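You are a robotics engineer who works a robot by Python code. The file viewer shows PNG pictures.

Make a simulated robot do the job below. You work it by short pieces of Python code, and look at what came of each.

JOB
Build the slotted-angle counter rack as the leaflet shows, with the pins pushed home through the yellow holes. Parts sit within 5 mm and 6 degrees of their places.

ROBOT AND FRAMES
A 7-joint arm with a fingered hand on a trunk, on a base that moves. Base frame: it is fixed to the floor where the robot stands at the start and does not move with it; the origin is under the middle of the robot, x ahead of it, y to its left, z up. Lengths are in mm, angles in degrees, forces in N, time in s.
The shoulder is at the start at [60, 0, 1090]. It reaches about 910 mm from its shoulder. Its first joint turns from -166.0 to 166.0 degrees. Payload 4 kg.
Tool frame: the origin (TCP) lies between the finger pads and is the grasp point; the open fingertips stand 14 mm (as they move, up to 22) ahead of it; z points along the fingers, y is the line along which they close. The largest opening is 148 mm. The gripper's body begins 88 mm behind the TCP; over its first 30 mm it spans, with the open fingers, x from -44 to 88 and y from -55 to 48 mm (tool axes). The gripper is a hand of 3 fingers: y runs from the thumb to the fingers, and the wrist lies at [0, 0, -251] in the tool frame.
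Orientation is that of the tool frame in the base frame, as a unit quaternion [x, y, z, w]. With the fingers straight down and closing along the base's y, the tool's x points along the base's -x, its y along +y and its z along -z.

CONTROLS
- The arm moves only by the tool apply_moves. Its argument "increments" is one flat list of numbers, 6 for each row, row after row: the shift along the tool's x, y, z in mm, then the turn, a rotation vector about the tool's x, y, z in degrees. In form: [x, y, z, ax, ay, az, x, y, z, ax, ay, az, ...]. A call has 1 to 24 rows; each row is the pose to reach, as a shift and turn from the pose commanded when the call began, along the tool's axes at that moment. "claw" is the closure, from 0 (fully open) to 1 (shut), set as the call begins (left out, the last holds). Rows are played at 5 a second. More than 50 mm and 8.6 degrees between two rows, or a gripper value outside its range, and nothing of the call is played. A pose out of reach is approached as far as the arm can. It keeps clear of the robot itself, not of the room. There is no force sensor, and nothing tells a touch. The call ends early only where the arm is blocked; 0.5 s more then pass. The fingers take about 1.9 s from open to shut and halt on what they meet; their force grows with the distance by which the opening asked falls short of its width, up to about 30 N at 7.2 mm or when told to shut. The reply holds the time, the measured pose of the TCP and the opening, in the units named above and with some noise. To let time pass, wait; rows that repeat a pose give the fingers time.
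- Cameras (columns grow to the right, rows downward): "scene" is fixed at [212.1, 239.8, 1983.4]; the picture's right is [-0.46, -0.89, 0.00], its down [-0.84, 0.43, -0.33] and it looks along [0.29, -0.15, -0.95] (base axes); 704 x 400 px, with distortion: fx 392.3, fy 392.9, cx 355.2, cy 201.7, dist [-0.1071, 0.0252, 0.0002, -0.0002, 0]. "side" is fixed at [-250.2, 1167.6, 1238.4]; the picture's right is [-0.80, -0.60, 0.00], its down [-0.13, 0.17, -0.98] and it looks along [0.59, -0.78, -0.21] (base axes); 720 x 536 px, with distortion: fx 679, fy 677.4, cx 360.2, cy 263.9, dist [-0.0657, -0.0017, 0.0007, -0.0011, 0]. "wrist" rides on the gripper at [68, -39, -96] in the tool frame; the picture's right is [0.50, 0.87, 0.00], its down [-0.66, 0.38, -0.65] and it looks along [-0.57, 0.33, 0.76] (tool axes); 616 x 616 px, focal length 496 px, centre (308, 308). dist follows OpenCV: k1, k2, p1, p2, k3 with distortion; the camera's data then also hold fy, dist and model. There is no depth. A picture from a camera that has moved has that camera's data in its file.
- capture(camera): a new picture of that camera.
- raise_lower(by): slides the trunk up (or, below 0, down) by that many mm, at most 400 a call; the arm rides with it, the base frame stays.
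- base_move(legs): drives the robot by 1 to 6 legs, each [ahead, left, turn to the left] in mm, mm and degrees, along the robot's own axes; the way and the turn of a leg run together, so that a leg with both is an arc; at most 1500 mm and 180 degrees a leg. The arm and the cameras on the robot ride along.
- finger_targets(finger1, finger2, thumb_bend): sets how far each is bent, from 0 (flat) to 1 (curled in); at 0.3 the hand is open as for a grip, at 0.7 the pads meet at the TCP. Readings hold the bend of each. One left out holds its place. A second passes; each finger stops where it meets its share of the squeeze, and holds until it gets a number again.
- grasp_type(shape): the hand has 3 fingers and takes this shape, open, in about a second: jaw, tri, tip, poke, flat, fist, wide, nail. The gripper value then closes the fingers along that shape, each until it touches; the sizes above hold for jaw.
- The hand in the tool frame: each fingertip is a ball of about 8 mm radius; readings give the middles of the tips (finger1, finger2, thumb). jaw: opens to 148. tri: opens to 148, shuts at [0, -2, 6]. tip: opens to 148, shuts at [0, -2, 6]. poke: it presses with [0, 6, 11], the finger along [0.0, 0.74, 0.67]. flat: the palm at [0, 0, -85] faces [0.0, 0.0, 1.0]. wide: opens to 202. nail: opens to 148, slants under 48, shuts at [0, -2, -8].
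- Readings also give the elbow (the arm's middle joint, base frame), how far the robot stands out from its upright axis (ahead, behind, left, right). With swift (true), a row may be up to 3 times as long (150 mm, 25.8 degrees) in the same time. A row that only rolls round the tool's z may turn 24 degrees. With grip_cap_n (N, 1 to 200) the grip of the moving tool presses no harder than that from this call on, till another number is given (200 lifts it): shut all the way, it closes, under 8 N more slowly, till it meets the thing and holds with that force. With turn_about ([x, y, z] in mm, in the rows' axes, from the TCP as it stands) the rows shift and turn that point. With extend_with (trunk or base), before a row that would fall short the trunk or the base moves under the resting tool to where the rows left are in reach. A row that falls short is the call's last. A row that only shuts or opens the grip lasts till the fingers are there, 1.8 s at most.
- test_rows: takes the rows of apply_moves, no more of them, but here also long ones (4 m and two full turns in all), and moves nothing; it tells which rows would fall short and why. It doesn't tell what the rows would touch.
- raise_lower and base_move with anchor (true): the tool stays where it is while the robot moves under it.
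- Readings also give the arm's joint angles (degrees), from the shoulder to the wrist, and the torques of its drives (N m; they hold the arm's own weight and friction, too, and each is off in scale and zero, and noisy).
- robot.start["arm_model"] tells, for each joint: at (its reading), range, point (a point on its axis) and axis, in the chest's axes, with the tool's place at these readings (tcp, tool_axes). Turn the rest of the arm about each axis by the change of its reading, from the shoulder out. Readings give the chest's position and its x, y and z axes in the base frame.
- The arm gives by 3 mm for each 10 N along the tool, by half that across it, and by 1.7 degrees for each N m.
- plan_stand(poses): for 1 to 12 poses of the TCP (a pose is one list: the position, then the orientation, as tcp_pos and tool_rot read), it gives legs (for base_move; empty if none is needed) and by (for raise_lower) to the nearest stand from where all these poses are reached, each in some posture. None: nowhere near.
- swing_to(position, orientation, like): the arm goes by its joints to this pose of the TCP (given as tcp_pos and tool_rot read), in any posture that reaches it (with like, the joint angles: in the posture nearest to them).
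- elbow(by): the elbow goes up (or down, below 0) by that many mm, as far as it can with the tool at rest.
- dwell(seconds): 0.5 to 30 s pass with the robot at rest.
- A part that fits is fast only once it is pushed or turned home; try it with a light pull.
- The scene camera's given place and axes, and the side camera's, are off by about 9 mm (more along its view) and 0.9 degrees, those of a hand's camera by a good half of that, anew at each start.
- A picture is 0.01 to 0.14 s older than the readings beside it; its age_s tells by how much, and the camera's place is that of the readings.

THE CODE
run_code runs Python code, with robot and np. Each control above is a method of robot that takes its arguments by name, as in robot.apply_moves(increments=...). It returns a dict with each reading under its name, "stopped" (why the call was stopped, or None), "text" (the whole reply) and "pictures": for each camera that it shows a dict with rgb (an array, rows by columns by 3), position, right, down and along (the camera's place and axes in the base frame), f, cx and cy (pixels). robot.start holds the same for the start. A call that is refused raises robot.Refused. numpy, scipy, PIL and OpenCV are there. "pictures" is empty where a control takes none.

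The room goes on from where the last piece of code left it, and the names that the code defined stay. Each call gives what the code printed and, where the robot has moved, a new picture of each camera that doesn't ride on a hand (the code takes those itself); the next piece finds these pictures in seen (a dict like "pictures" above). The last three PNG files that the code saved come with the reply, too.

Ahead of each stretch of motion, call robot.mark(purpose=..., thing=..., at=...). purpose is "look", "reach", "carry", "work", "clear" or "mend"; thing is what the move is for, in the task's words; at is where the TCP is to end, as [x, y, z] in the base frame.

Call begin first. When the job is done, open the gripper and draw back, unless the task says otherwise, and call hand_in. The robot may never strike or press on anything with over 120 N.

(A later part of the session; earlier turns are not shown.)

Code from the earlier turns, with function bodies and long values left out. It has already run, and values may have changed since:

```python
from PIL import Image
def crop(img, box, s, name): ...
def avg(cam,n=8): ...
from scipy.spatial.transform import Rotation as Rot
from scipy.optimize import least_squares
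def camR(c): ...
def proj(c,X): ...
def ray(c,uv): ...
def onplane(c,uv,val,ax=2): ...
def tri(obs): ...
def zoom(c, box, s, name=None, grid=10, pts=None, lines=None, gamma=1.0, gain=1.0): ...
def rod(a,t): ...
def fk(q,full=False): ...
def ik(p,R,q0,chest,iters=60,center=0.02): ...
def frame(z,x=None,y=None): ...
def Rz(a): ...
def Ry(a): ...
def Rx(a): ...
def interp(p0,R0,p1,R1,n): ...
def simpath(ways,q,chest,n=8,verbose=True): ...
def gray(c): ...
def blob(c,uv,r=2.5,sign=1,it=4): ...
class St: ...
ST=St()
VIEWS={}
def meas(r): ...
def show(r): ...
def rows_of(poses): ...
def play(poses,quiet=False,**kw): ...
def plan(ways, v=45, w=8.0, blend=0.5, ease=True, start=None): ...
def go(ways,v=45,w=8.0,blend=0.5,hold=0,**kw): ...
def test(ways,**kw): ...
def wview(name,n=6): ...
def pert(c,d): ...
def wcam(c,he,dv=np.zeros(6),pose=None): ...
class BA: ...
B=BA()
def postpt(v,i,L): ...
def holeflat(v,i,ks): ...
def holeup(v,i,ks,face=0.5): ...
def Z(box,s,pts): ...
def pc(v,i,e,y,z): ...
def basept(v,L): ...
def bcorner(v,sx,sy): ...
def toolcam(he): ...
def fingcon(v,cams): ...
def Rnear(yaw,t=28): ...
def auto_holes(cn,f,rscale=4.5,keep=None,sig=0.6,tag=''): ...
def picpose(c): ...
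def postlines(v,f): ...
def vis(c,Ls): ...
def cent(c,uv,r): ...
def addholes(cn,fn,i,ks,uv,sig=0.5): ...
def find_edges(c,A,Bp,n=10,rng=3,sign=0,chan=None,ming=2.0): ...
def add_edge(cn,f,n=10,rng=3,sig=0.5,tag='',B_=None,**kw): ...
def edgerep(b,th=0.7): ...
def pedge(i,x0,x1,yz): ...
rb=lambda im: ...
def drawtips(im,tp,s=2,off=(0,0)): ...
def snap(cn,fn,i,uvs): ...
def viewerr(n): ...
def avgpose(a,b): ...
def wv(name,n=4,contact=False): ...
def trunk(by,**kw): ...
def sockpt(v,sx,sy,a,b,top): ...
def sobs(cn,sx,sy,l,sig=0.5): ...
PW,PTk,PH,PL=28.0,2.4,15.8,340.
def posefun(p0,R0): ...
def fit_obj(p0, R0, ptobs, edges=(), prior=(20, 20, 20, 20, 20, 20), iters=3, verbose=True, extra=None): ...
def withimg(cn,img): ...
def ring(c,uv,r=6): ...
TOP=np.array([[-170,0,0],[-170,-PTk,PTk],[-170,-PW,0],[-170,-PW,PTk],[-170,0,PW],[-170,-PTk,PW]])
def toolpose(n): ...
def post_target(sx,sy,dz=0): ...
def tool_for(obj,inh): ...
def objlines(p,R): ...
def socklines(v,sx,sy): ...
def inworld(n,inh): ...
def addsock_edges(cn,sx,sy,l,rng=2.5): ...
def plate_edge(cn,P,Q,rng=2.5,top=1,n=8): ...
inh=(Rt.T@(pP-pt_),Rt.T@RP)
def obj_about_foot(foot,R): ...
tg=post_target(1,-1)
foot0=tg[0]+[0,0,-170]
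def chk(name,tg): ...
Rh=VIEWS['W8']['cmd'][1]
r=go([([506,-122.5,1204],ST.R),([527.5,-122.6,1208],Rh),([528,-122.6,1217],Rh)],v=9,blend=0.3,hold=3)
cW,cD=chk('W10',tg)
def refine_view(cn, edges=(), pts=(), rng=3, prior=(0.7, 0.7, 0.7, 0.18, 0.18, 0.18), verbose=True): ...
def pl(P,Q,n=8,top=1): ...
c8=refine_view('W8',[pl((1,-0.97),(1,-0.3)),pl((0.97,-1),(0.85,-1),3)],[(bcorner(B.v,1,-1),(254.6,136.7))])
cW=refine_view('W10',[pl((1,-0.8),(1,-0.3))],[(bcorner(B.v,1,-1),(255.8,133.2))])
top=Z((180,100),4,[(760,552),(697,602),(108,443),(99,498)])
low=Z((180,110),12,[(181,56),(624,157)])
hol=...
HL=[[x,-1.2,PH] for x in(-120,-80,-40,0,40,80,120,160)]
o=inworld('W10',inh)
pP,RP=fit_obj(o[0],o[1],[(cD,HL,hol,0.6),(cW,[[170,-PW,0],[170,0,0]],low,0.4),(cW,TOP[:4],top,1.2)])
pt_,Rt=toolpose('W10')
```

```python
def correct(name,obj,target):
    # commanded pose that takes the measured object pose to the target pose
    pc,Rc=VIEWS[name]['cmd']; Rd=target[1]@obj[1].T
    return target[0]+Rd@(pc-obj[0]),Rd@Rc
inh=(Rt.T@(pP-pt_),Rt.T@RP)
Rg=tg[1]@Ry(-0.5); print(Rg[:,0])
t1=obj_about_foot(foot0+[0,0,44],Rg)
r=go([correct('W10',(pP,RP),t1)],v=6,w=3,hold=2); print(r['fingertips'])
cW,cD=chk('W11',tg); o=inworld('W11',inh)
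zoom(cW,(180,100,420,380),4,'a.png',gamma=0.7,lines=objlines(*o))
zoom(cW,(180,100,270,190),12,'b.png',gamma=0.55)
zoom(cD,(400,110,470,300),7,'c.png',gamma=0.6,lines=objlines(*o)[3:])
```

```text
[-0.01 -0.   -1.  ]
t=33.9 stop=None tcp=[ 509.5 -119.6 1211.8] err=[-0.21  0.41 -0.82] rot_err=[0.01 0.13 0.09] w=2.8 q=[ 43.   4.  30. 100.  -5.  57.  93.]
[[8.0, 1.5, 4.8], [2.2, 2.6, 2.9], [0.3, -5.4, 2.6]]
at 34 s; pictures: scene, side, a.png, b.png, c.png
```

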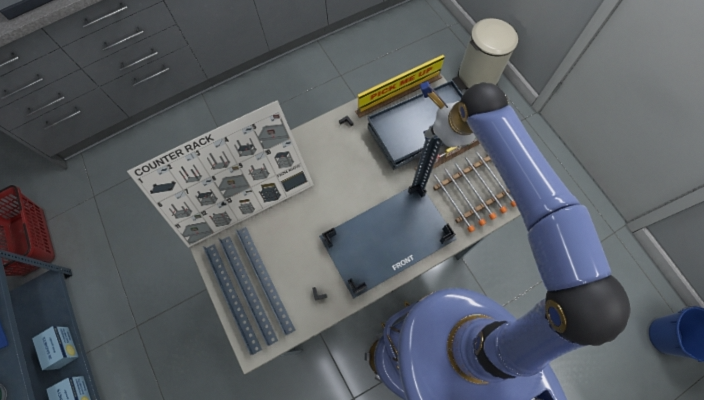

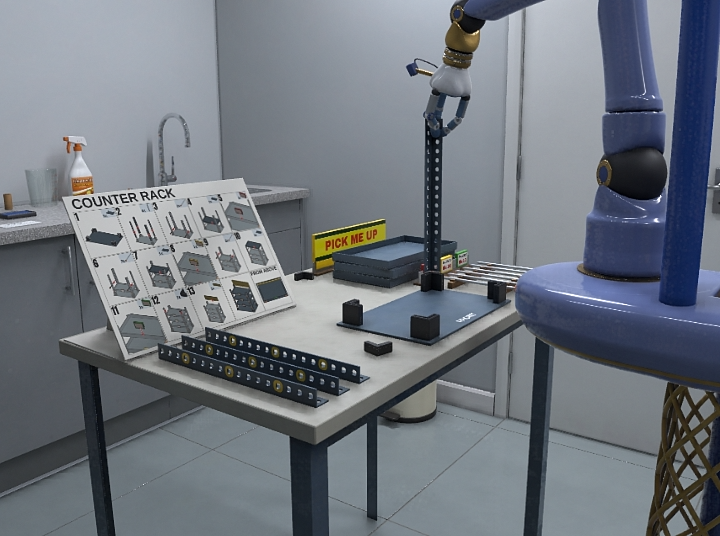

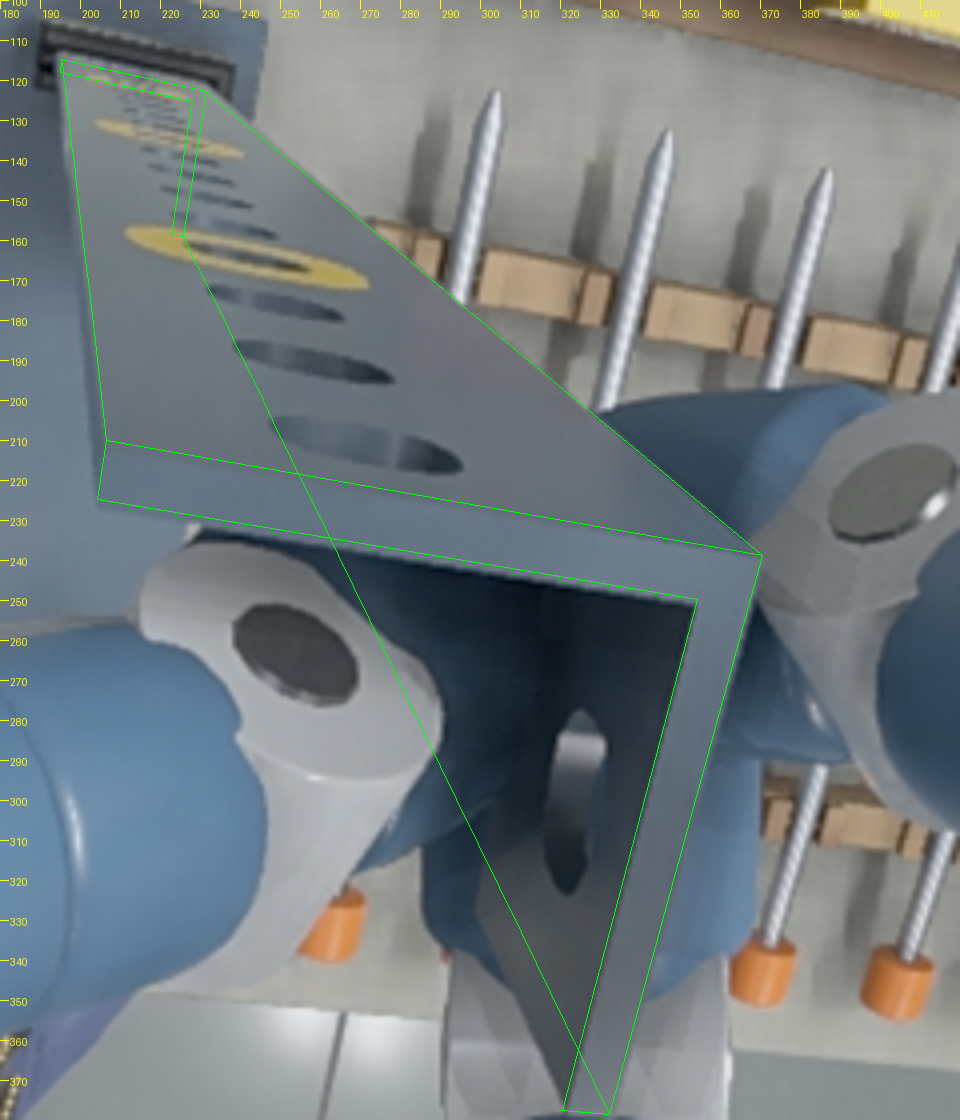

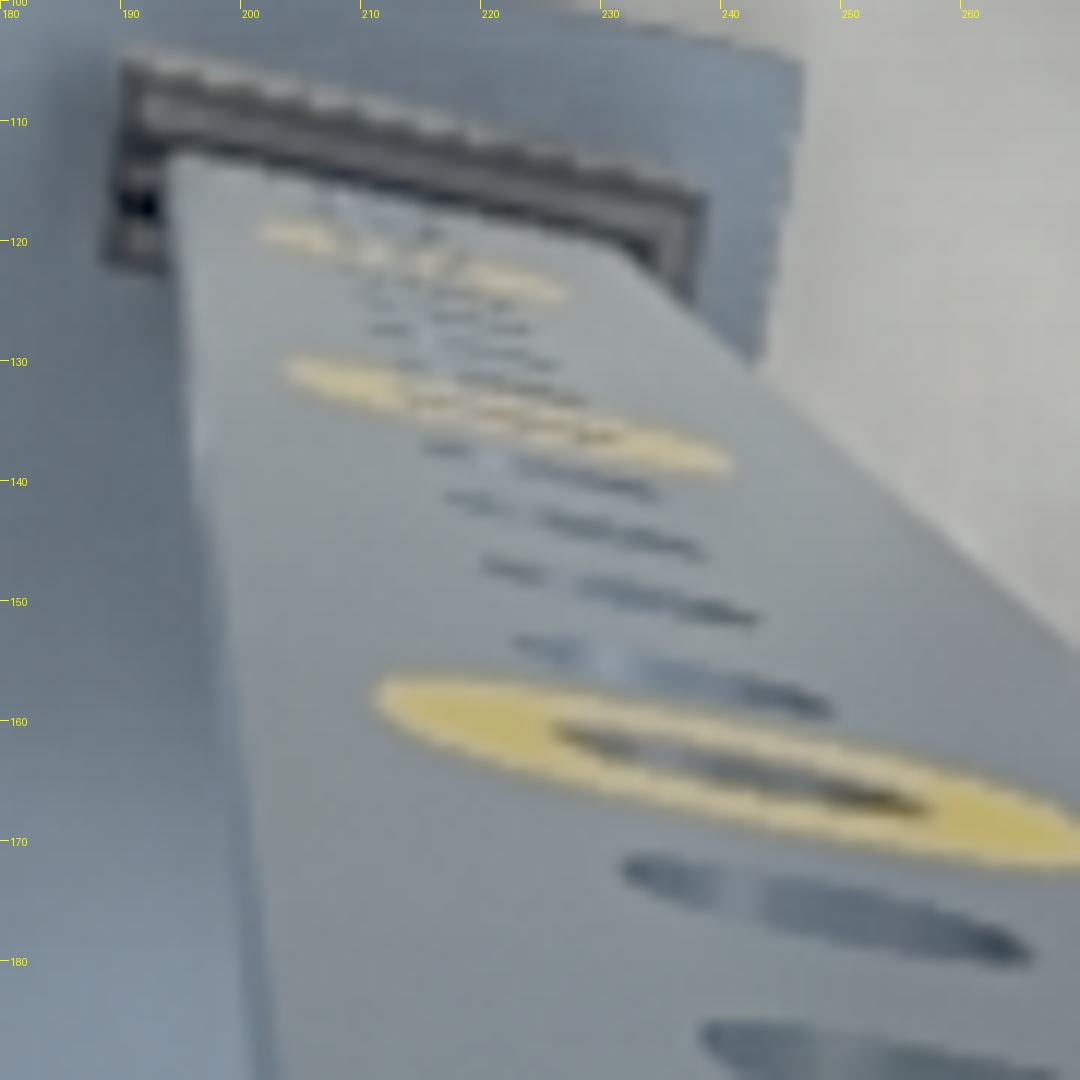

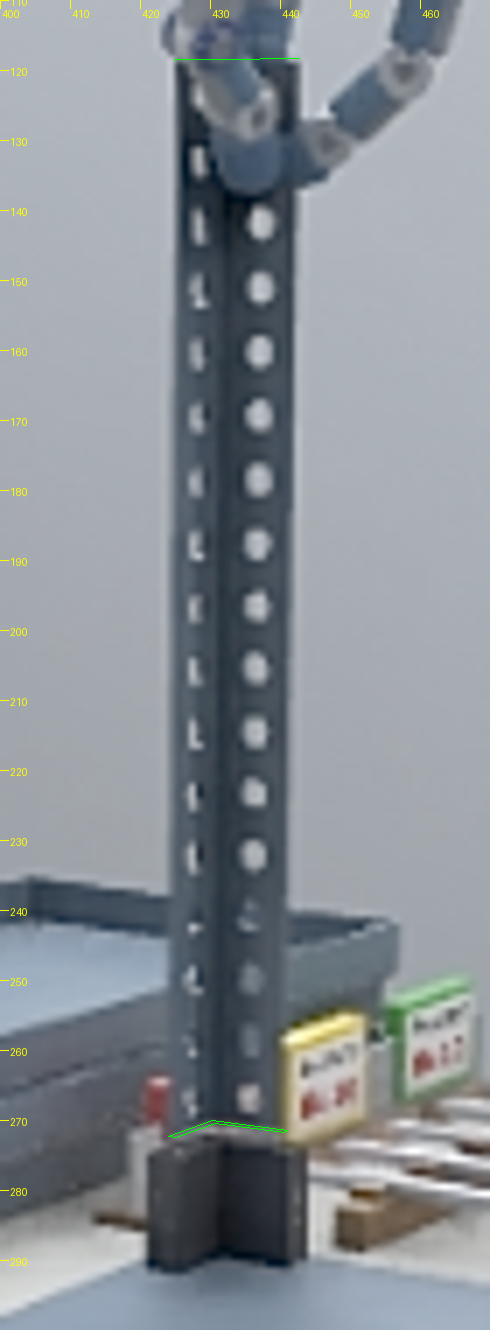

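```python
cW=refine_view('W11',[pl((0.97,-1),(0.78,-1),4)],[(bcorner(B.v,1,-1),(247.2,105.2)),(sockpt(B.v,1,-1,'0','0',1),(239.2,116.4)),(sockpt(B.v,1,-1,'0','L',1),(190,105.4)),(sockpt(B.v,1,-1,'T','L',1),(188,122))])
low=Z((180,100),12,[(168,153),(620,253)])
pP,RP=fit_obj(o[0],o[1],[(cW,[[170,-PW,0],[170,0,0]],low,0.4),(cW,TOP[:4],Z((180,100),4,[(760,553),(697,603),(108,444),(99,499)]),1.2)],prior=(20,20,1,20,20,20))
foot=pP+RP@[170,0,0]; print('foot err',foot-foot0,RP[:,0]*100,RP[:,1]*100)
d=(foot0-foot)*[1,1,0]
if np.abs(d).max()<1.5:
    p1=ST.p+d
    r=go([(p1+[0,0,-2],ST.R),(p1+[0,0,-11],ST.R)],v=4,blend=0); print(r['fingertips'],r['joint torques'])
```

```text
vedge 3 0.3 0.39; vpt [-0.02  0.2 ]; vpt [-0.04  0.03]; vpt [ 0.54 -0.06]; vpt [ 0.45 -0.03];
view delta [-0.05 -0.14 -0.32  0.07  0.06 -0.02]
pts 2 mean [-0.03 -0.01] max 0.75
pts 4 mean [0.02 0.02] max 0.73
sd [0.18 0.22 0.53 0.07 0.05 0.41]
foot err [ 0.45  1.21 43.53] [  -0.61    0.32 -100.  ] [  2.37 -99.97  -0.34]
t=35.0 stop=None tcp=[ 508.1 -121.1 1200.2] err=[-1.16  0.12 -1.42] rot_err=[0.01 0.13 0.09] w=2.8 q=[ 43.   4.  30. 102.  -5.  55.  93.]
[[8.0, 1.5, 4.8], [2.2, 2.6, 2.9], [0.3, -5.4, 2.6]] [-0.16, -13.44, 0.96, -9.66, -0.1, -0.62, -0.06]
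at 35 s; pictures: scene, side
```

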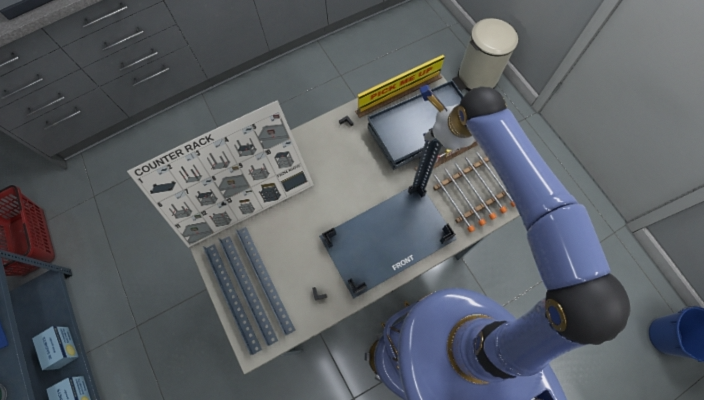

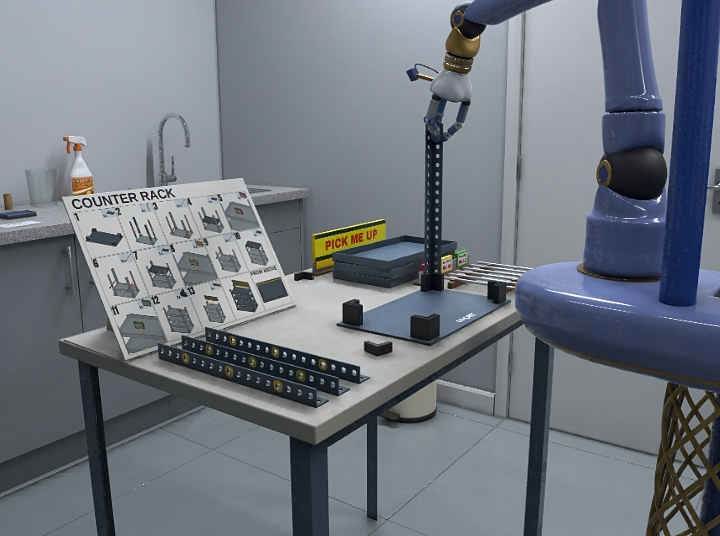

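```python
robot.mark(purpose='work',thing='press the first post home',at=[507,-120,1166])
p2=p1+[-1.5,0.8,-43.5]
r=go([(p2+[0,0,4],ST.R)],v=8); print(r['fingertips'],r['joint torques'])
if r['tcp_pos'][2]-ST.p[2]<3:
    r=go([(p2+[0,0,-5],ST.R)],v=4); print(r['fingertips'],r['joint torques'])
cW,cD=chk('W12',tg)
zoom(cD,(400,120,470,300),7,'b.png',gamma=0.6,lines=objlines(*tg)+socklines(B.v,1,-1),pts=[tg[0]+tg[1]@[x,-1.2,PH] for x in range(-160,161,20)])
```

```text
t=36.3 stop=None tcp=[ 507.  -121.2 1171.2] err=[-0.76 -0.78 -1.92] rot_err=[0.01 0.13 0.09] w=2.8 q=[ 42.   4.  30. 106.  -6.  50.  94.]
[[8.0, 1.5, 4.8], [2.2, 2.6, 2.9], [0.3, -5.4, 2.6]] [0.04, -14.37, 1.29, -9.4, 0.05, -0.57, -0.09]
t=37.3 stop=None tcp=[ 506.9 -119.7 1168.4] err=[-0.86  0.72  4.28] rot_err=[-0.16 -0.32  0.07] w=2.8 q=[ 42.   4.  30. 107.  -6.  49.  94.]
[[8.0, 1.5, 4.8], [2.2, 2.6, 2.9], [0.3, -5.4, 2.6]] [-0.02, -7.03, 0.87, -2.58, 0.28, 0.41, -0.1]
at 37 s; pictures: scene, side, b.png
```

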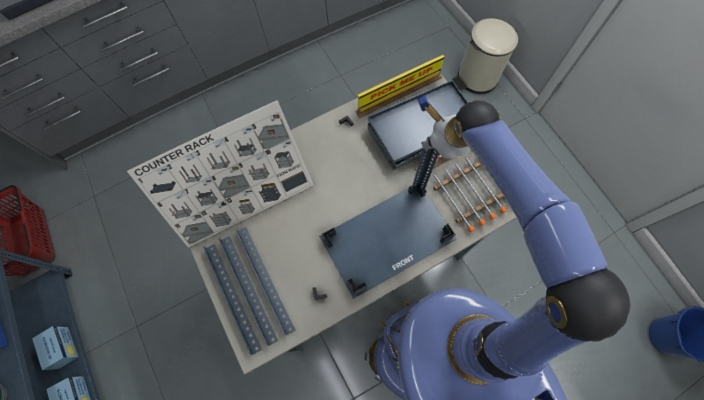

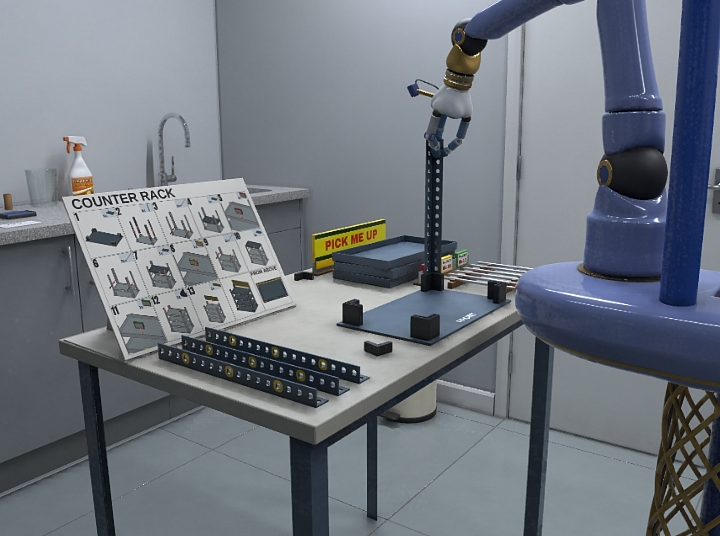

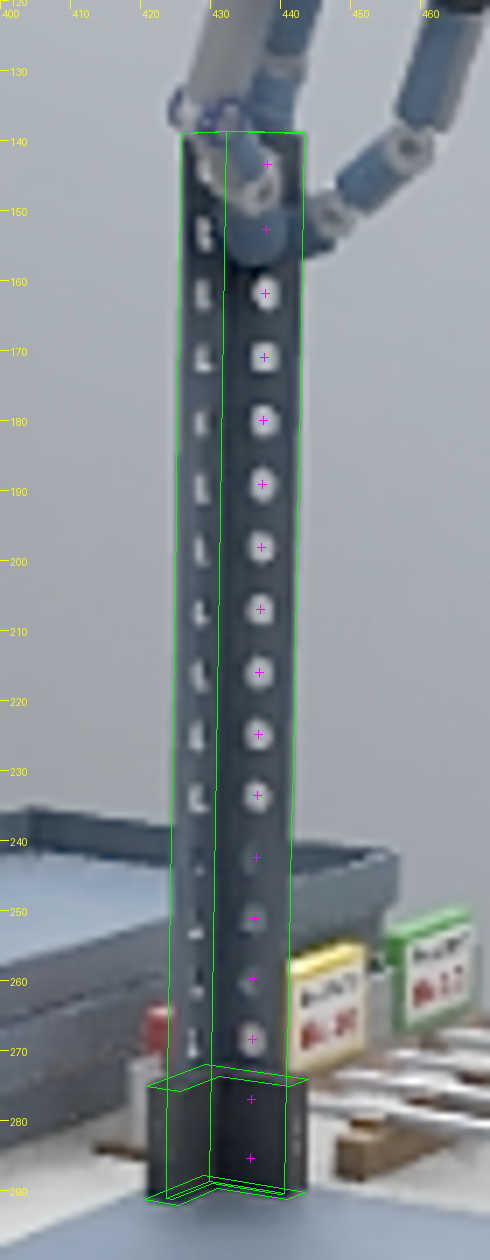

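```python
r=go([(p2+[0,0,4.5],ST.R)],v=5); print(r['fingertips'],r['joint torques'])
D=avg('side',6); cD=withimg('D',D)
def post_offset(cD,tg,xs=(-100,-80,-60,-40,-20,0,20,40),flange='a'):
    X=np.array([tg[0]+tg[1]@([x,-1.2,PH] if flange=='a' else [x,-PH,1.2]) for x in xs]); uv=proj(cD,X)
    h=np.array([blob(cD,p,2.8) for p in uv]); return (h-uv)
print(post_offset(cD,tg).mean(0), 'before', post_offset(withimg('D',{'f32':np.array(Image.fromarray(seen['side']['rgb']),float),'rgb':seen['side']['rgb']}),tg).mean(0))
```

```text
t=38.2 stop=None tcp=[ 507.7 -120.7 1172.9] err=[-0.06 -0.28 -0.72] rot_err=[-0.11  0.15  0.07] w=2.7 q=[ 42.   4.  30. 106.  -6.  50.  94.]
[[8.0, 1.5, 4.8], [2.2, 2.6, 2.9], [0.3, -5.4, 2.6]] [0.27, -14.15, 1.0, -9.94, -0.01, -0.56, -0.07]
[-0.19 -1.81] before [0.12 0.07]
at 38 s; pictures: scene, side
```

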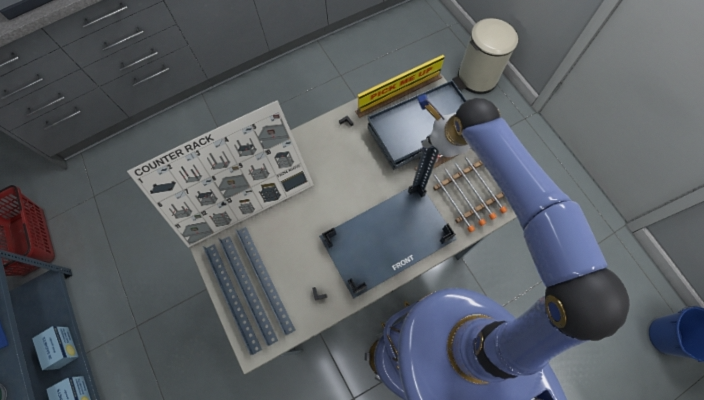

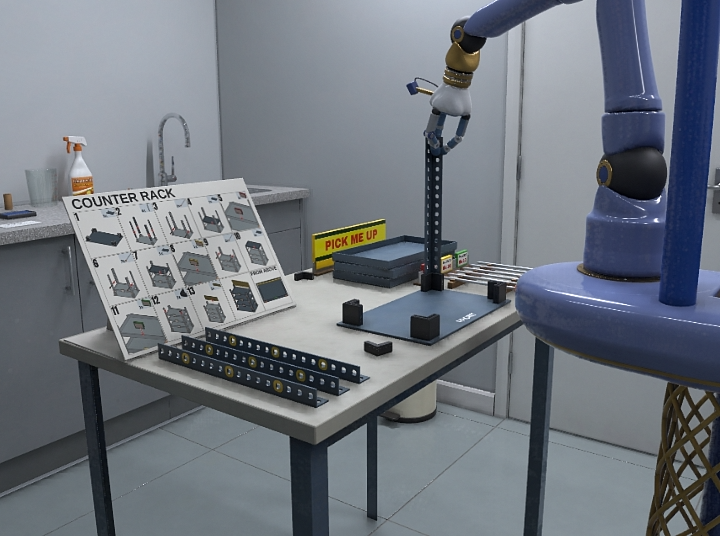

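```python
r=go([(p2+[0,0,18],ST.R)],v=10)
r=go([(p2+[0,0,2],ST.R),(p2+[0,0,-11],ST.R)],v=7,blend=0,hold=1); print(r['fingertips'],r['joint torques'])
cD=withimg('D',avg('side',6)); print('pressed',post_offset(cD,tg).mean(0)); zp=r['tcp_pos'][2]
r=go([(p2+[0,0,2.5],ST.R)],v=6); print(r['fingertips'],r['joint torques'])
cD=withimg('D',avg('side',6)); print('pulled',post_offset(cD,tg).mean(0))
```

```text
t=39.0 stop=None tcp=[ 507.1 -122.6 1185.9] err=[-0.66 -2.18 -1.22] rot_err=[-0.11  0.15  0.07] w=2.7 q=[ 42.   4.  30. 104.  -5.  52.  93.]
t=40.5 stop=None tcp=[ 505.4 -119.8 1167.2] err=[-2.36  0.62  9.08] rot_err=[-0.19 -0.66 -0.03] w=2.8 q=[ 42.   4.  29. 107.  -6.  48.  94.]
[[8.0, 1.5, 4.8], [2.2, 2.6, 2.9], [0.3, -5.4, 2.6]] [-0.21, 1.66, 1.03, 4.75, 0.49, 1.6, -0.11]
pressed [0.1  0.09]
t=41.7 stop=None tcp=[ 507.9 -119.5 1170.2] err=[ 0.14  0.92 -1.42] rot_err=[-0.09  0.14 -0.05] w=2.6 q=[ 42.   5.  29. 106.  -6.  50.  94.]
[[8.0, 1.5, 4.8], [2.2, 2.6, 2.9], [0.3, -5.4, 2.6]] [0.1, -15.28, 1.03, -10.66, -0.14, -0.7, -0.09]
pulled [-0.16 -0.22]
at 42 s; pictures: scene, side
```

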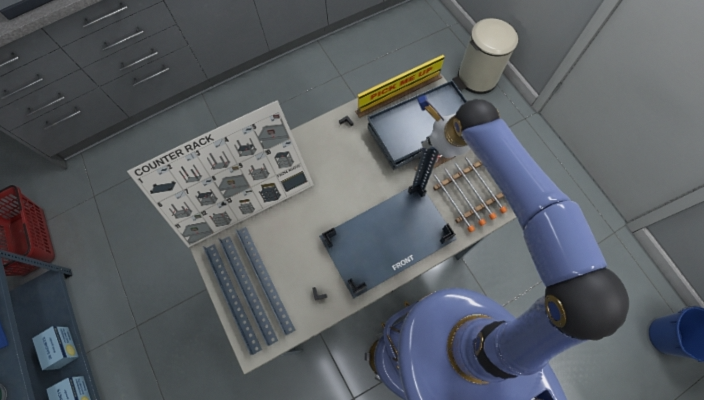

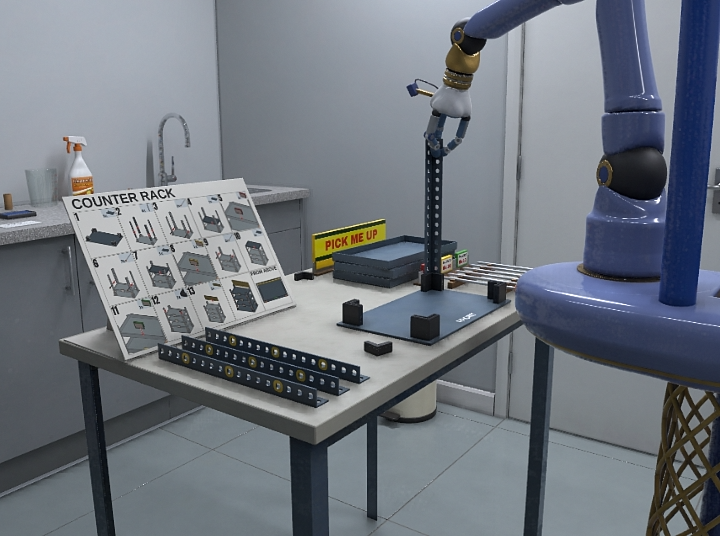

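```python
cW,cD=chk('W13',tg)
a=zoom(VIEWS['W12'],(180,190,420,400),2.5,gamma=0.7,grid=20); b=zoom(VIEWS['W13'],(180,190,420,400),2.5,gamma=0.7,grid=20); c_=zoom(VIEWS['W11'],(180,190,420,400),2.5,gamma=0.7,grid=20)
def hcat(ims,name):
    W=sum(i.width for i in ims);H=max(i.height for i in ims); o=Image.new('RGB',(W,H));x=0
    for i in ims:o.paste(i,(x,0));x+=i.width
    o.save(name)
hcat([c_,a,b],'a.png')
def top_edges(c):
    k=dict()
    return [(c,[-170,-4,0],[-170,-PW+2,0],6,3,0.5,k),(c,[-170,-5,PTk],[-170,-PW+2,PTk],6,3,0.5,k),(c,[-170,-PTk,5],[-170,-PTk,PW-3],6,3,0.5,k),(c,[-150,-PW,PTk],[150,-PW,PTk],12,3,0.5,k),(c,[-130,0,0],[100,0,0],10,3,0.5,k)]
for n in('W11','W12','W13'):
    c=toolcam(B.v['he']); c['f32']=VIEWS[n]['f32']
    p,R=fit_obj(inh[0],inh[1],[],top_edges(c),verbose=False); print(n,R.T@(np.array([2,-2,4])-p))
```

```text
W11 [-139.3    -1.41   13.93]
W12 [-138.98   -1.4    13.99]
W13 [-139.11   -1.1    14.27]
at 42 s; pictures: a.png
```

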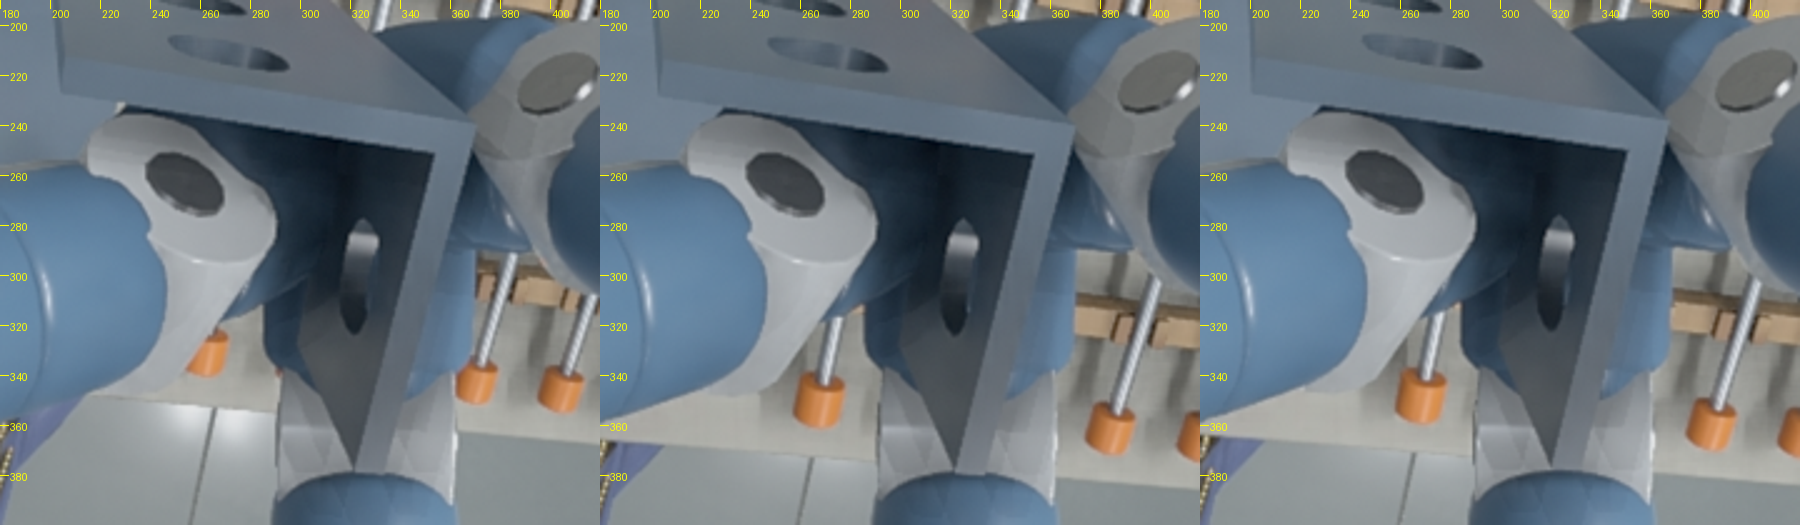

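```python
r=go([(p2+[0,0,4.5],ST.R)],v=6); print(r['fingertips'],r['joint torques'])
cD=withimg('D',avg('side',6)); print('pulled',post_offset(cD,tg).mean(0))
```

```text
t=42.3 stop=None tcp=[ 506.5 -120.3 1171.5] err=[-1.26  0.12 -2.12] rot_err=[-0.09  0.14 -0.05] w=2.6 q=[ 42.   4.  29. 106.  -6.  50.  94.]
[[8.0, 1.5, 4.8], [2.2, 2.6, 2.9], [0.3, -5.4, 2.6]] [-0.07, -15.34, 1.12, -10.2, 0.02, -0.66, -0.1]
pulled [-0.15 -1.5 ]
at 42 s; pictures: scene, side
```

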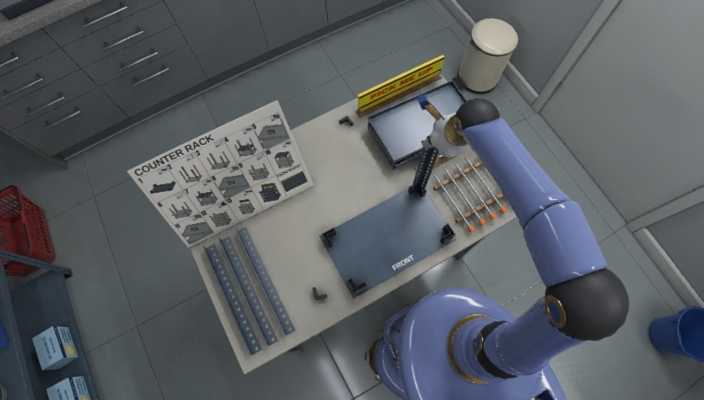

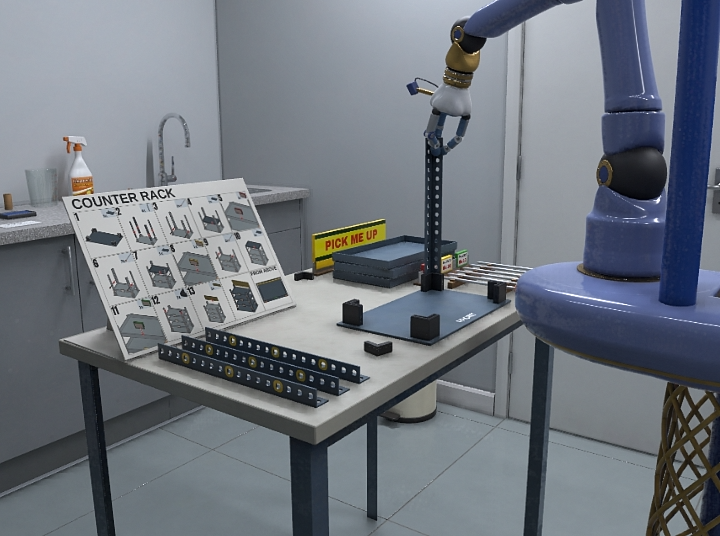

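```python
r=go([(p2+[0,0,-2.5],ST.R)],v=6)
robot.mark(purpose='clear',thing='first post',at=[500,-110,1240])
r=play([(p2+[-1.5,0,0],ST.R)]*5,claw=0.85); print(r['fingertips'])
Rb=ST.R.copy()
def grasp_post(i):
    R1=Rnear(B.v[f'post{i}'][2],15); g=postpt(B.v,i,[-149.5,-1.2+3.5,21.8])[0]; return g,R1
g1,R1=grasp_post(1)
r=go([(p2+[-6,0,60],Rb)],v=25)
robot.mark(purpose='reach',thing='second post',at=list(np.round(g1)))
ways=[([470,0,1245],Rz(50)@Rb),([400,230,1150],Rz(-75)@Rnear(0,0)),(g1+[-5,-5,90],Rz(-5)@R1),(g1+[0,0,45],R1),(g1,R1)]
ps=plan(ways,v=42,w=8.3,blend=0.45); print(len(ps)); print(np.round([p for p,R in ps[-7:]]-g1,1))
q=simpath(ways,ST.last['joint angles'],np.array(ST.last['chest position']))
cD=withimg('D',avg('side',6)); print('free',post_offset(cD,tg,xs=(-140,-120,-100,-80,-60,-40,-20,0,20,40)))
```

```text
t=43.0 stop=None tcp=[ 506.6 -120.5 1168.1] err=[-1.16 -0.08  1.48] rot_err=[-0.12  0.03  0.07] w=2.5 q=[ 42.   4.  29. 107.  -6.  49.  94.]
t=44.5 stop=None tcp=[ 505.4 -119.8 1168.1] err=[-0.86  0.62 -1.02] rot_err=[-0.11  0.15  0.07] w=22.3 q=[ 42.   4.  29. 107.  -5.  49.  93.]
[[15.5, 8.5, 6.1], [-17.1, 9.7, 6.4], [-0.3, -19.1, 5.4]]
t=45.6 stop=None tcp=[ 501.1 -120.1 1227.4] err=[-0.66  0.32 -1.72] rot_err=[-0.11  0.15  0.07] w=22.0 q=[42.  2. 28. 99. -3. 59. 91.]
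27
[[ 19.9 -76.7 162.2]
 [ 12.7 -55.9 141.2]
 [  5.5 -35.1 120.3]
 [ -1.4 -14.6  98.2]
 [ -1.9  -2.2  61.3]
 [ -0.1  -0.1  20.5]
 [  0.    0.    0. ]]
[ 470.    0. 1245.] q [ 38.  -5.  28. 102.  17.  67.  40.] worst 0.0 elbow [  74.   11. 1488.] wrist [ 395.  -45. 1480.]
[ 400.  230. 1150.] q [  9.  14.  51. 100. -12.  71.  30.] worst 0.0 elbow [ 168.   12. 1470.] wrist [ 400.  230. 1401.]
[335. 416. 962.] q [-30.  42.  45. 102. -56.  55.  17.] worst 0.0 elbow [ 259.  147. 1381.] wrist [ 271.  421. 1205.]
[340. 421. 917.] q [-33.  46.  40. 102. -60.  49.  16.] worst 0.0 elbow [ 267.  165. 1361.] wrist [ 275.  420. 1160.]
[340. 421. 872.] q [-37.  50.  34. 102. -63.  44.  19.] worst 0.0 elbow [ 269.  186. 1340.] wrist [ 275.  420. 1115.]
free [[ 0.08  0.02]
 [ 0.07  0.1 ]
 [ 0.09  0.03]
 [ 0.16 -0.01]
 [ 0.12  0.09]
 [ 0.12  0.07]
 [ 0.2   0.04]
 [ 0.16  0.06]
 [ 0.24  0.13]
 [ 0.14  0.07]]
at 46 s; pictures: scene, side
```

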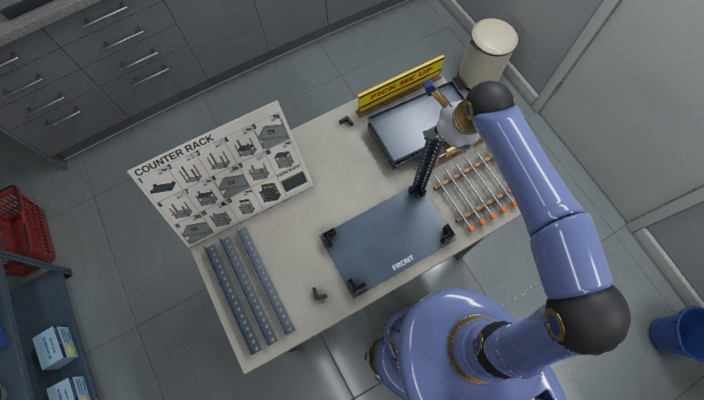

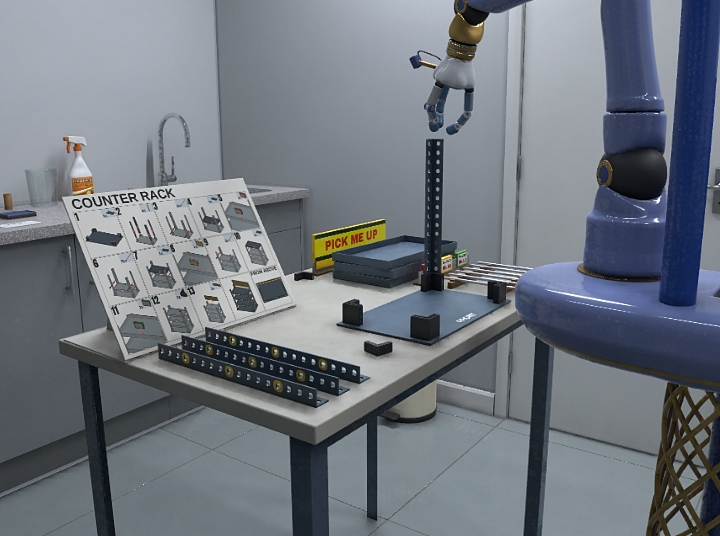

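```python
W14=wv('W14')
ps=plan(ways[:2]+[(g1+[-3,-3,70],Rz(-3)@R1),(g1+[0,0,35],R1)],v=46,w=8.55,blend=0.4); print(len(ps))
r=play(ps[:24] if len(ps)<=24 else ps[1:][-24:] if False else ps)
r=go([(g1,R1)],v=15)
def grasp_check(name,i):
    W=wv(name); c=B.cam(name)
    im=zoom(c,(100,60,500,400),2.2,None,grid=40,lines=vis(c,postlines(B.v,lambda L:postpt(B.v,i,L))),gamma=0.7)
    drawtips(im,ST.last['fingertips'],2.2,(100,60)).save('a.png')
grasp_check('W15',1)
```

```text
25
t=51.5 stop=None tcp=[339.2 416.9 928.6] err=[ 0.23 -1.27 -1.12] rot_err=[-0.05 -0.15  0.04] w=22.0 q=[-30.  47.  45. 102. -62.  53.  19.]
t=52.3 stop=None tcp=[340.  421.8 905.6] err=[-0.32  0.55 -1.85] rot_err=[-0.12 -0.06 -0.3 ] w=22.0 q=[-30.  50.  45. 102. -66.  52.  19.]
t=53.4 stop=None tcp=[339.9 420.7 872.4] err=[-0.42 -0.55 -0.05] rot_err=[-0.12 -0.06 -0.3 ] w=22.0 q=[-33.  54.  41. 102. -69.  49.  23.]
at 53 s; pictures: scene, side, a.png
```

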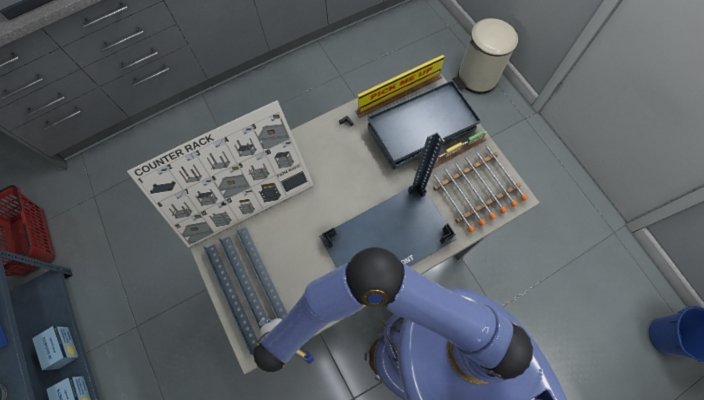

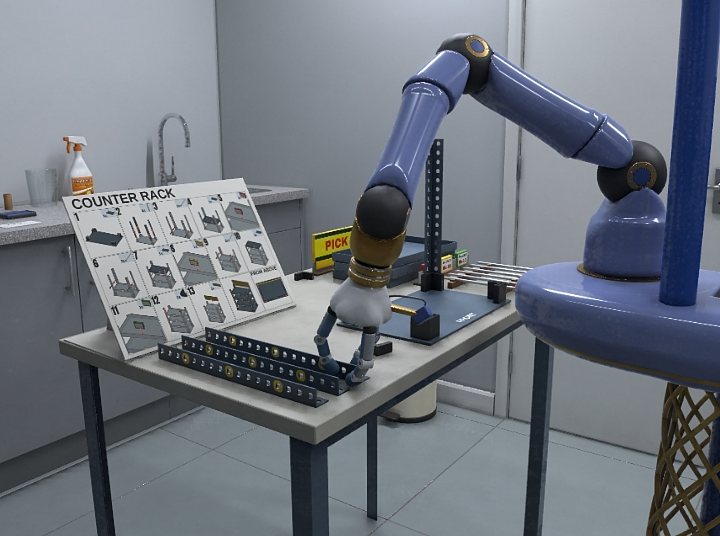

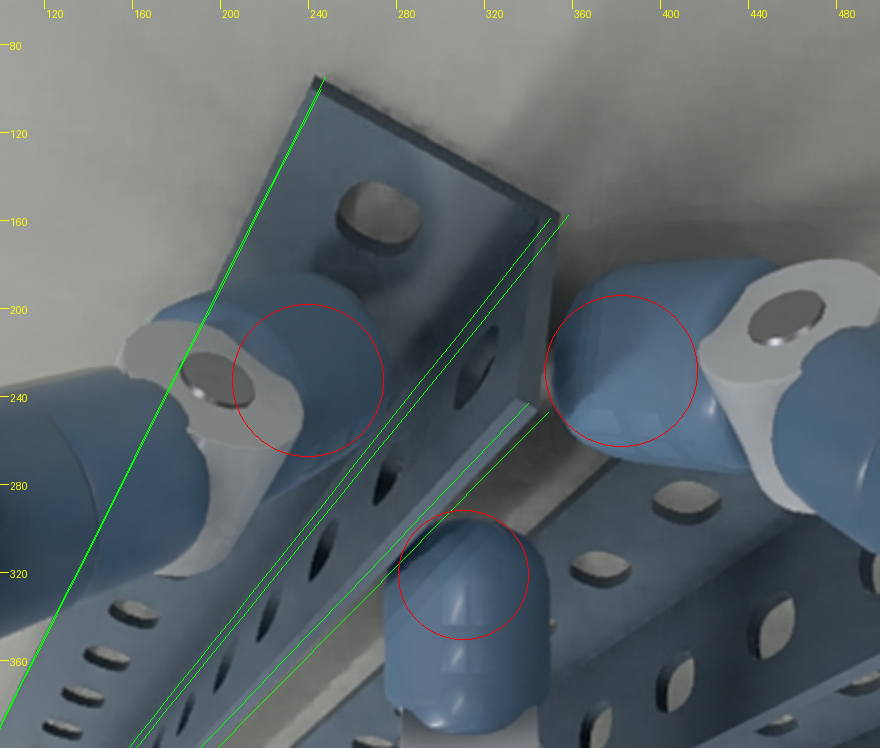

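```python
inh0=(np.array([-34.31,-1.95,152.28]),Rot.from_euler('xyz',[179.8,-70.32,179.52],degrees=True).as_matrix())
def play(poses,quiet=False,**kw):
    r=None; n=len(poses); k=-(-n//24); cuts=[round(n*j/k) for j in range(k+1)]
    for a,b in zip(cuts[:-1],cuts[1:]):
        ch=poses[a:b]
        r=robot.apply_moves(increments=rows_of(ch),**kw)
        ST.p,ST.R=np.array(ch[-1][0],float),ch[-1][1]; ST.last=r
        kw.pop('claw',None)
        if not quiet or r['stopped']: show(r)
        if r['stopped']:
            print(r['text']); raise RuntimeError('stopped')
    return r
def lift_ways(i,psi):
    F=postpt(B.v,i,[170,2.3,21.8])[0]; y0=B.v[f'post{i}'][2]; W=[]
    for h,f,t in[(50,0.3,12),(100,0.7,9),(150,1,6)]:
        a=y0+(psi-y0)*f; L=np.sqrt(319.5**2-h*h)
        W.append((F-L*Rz(a)[:,0]+[0,0,h],Rnear(a,t)))
    W.append((F-272*Rz(psi)[:,0]+[0,0,345],Rnear(psi,-8)))
    return W
def hover(sx,sy,dz=52,tilt=3.5):
    tg=post_target(sx,sy); return tool_for(obj_about_foot(tg[0]+[0,0,-170+dz],tg[1]@Ry(-tilt)),inh0)
r=play([(g1,R1)],claw=1.0); print(r['fingertips'])
hv=hover(1,1); print(hv[0])
robot.mark(purpose='carry',thing='second post to the back left socket',at=list(np.round(hv[0]-[0,0,52])))
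LW=lift_ways(1,10)
r=go(LW,v=36,blend=0.4); print(r['fingertips'])
ways=[(np.array([430,310,1250]),interp(*LW[-1],*hv,5)[1][1]),(hv[0]+[-5,5,14],interp(*LW[-1],*hv,20)[18][1]),hv]
r=go(ways,v=30,w=7); print(r['fingertips'])
tg=post_target(1,1); foot0=tg[0]+[0,0,-170]
cW,cD=chk('W16',tg); o=inworld('W16',inh0)
zoom(cW,(160,60,400,360),4,'a.png',gamma=0.7,lines=socklines(B.v,1,1)[1:])
zoom(cD,(300,100,400,340),5,'c.png',gamma=0.6,lines=objlines(*o)[3:])
```

```text
t=54.7 stop=None tcp=[340.1 420.4 872.9] err=[-0.22 -0.85  0.45] rot_err=[-0.02 -0.06 -0.17] w=1.2 q=[-33.  54.  41. 102. -69.  49.  23.]
[[6.8, 3.3, 6.8], [-6.0, 2.4, 6.9], [0.7, -12.4, 5.4]]
[ 518.92  201.47 1234.1 ]
t=57.6 stop=None tcp=[ 393.   381.2 1216.5] err=[ 1.12  0.44 -0.95] rot_err=[ 0.12  0.07 -0.  ] w=2.9 q=[-18.  44.  65.  55. -33. 104. -32.]
[[5.1, 3.0, 3.9], [-5.4, 2.6, 5.0], [-0.1, -8.9, 4.7]]
t=61.2 stop=None tcp=[ 518.4  200.6 1233.6] err=[-0.52 -0.87 -0.5 ] rot_err=[0.   0.17 0.04] w=2.9 q=[18. 28. 54. 71. -9. 83. 30.]
[[5.1, 3.0, 3.9], [-5.4, 2.6, 5.0], [-0.1, -8.9, 4.7]]
at 61 s; pictures: scene, side, a.png, c.png
```

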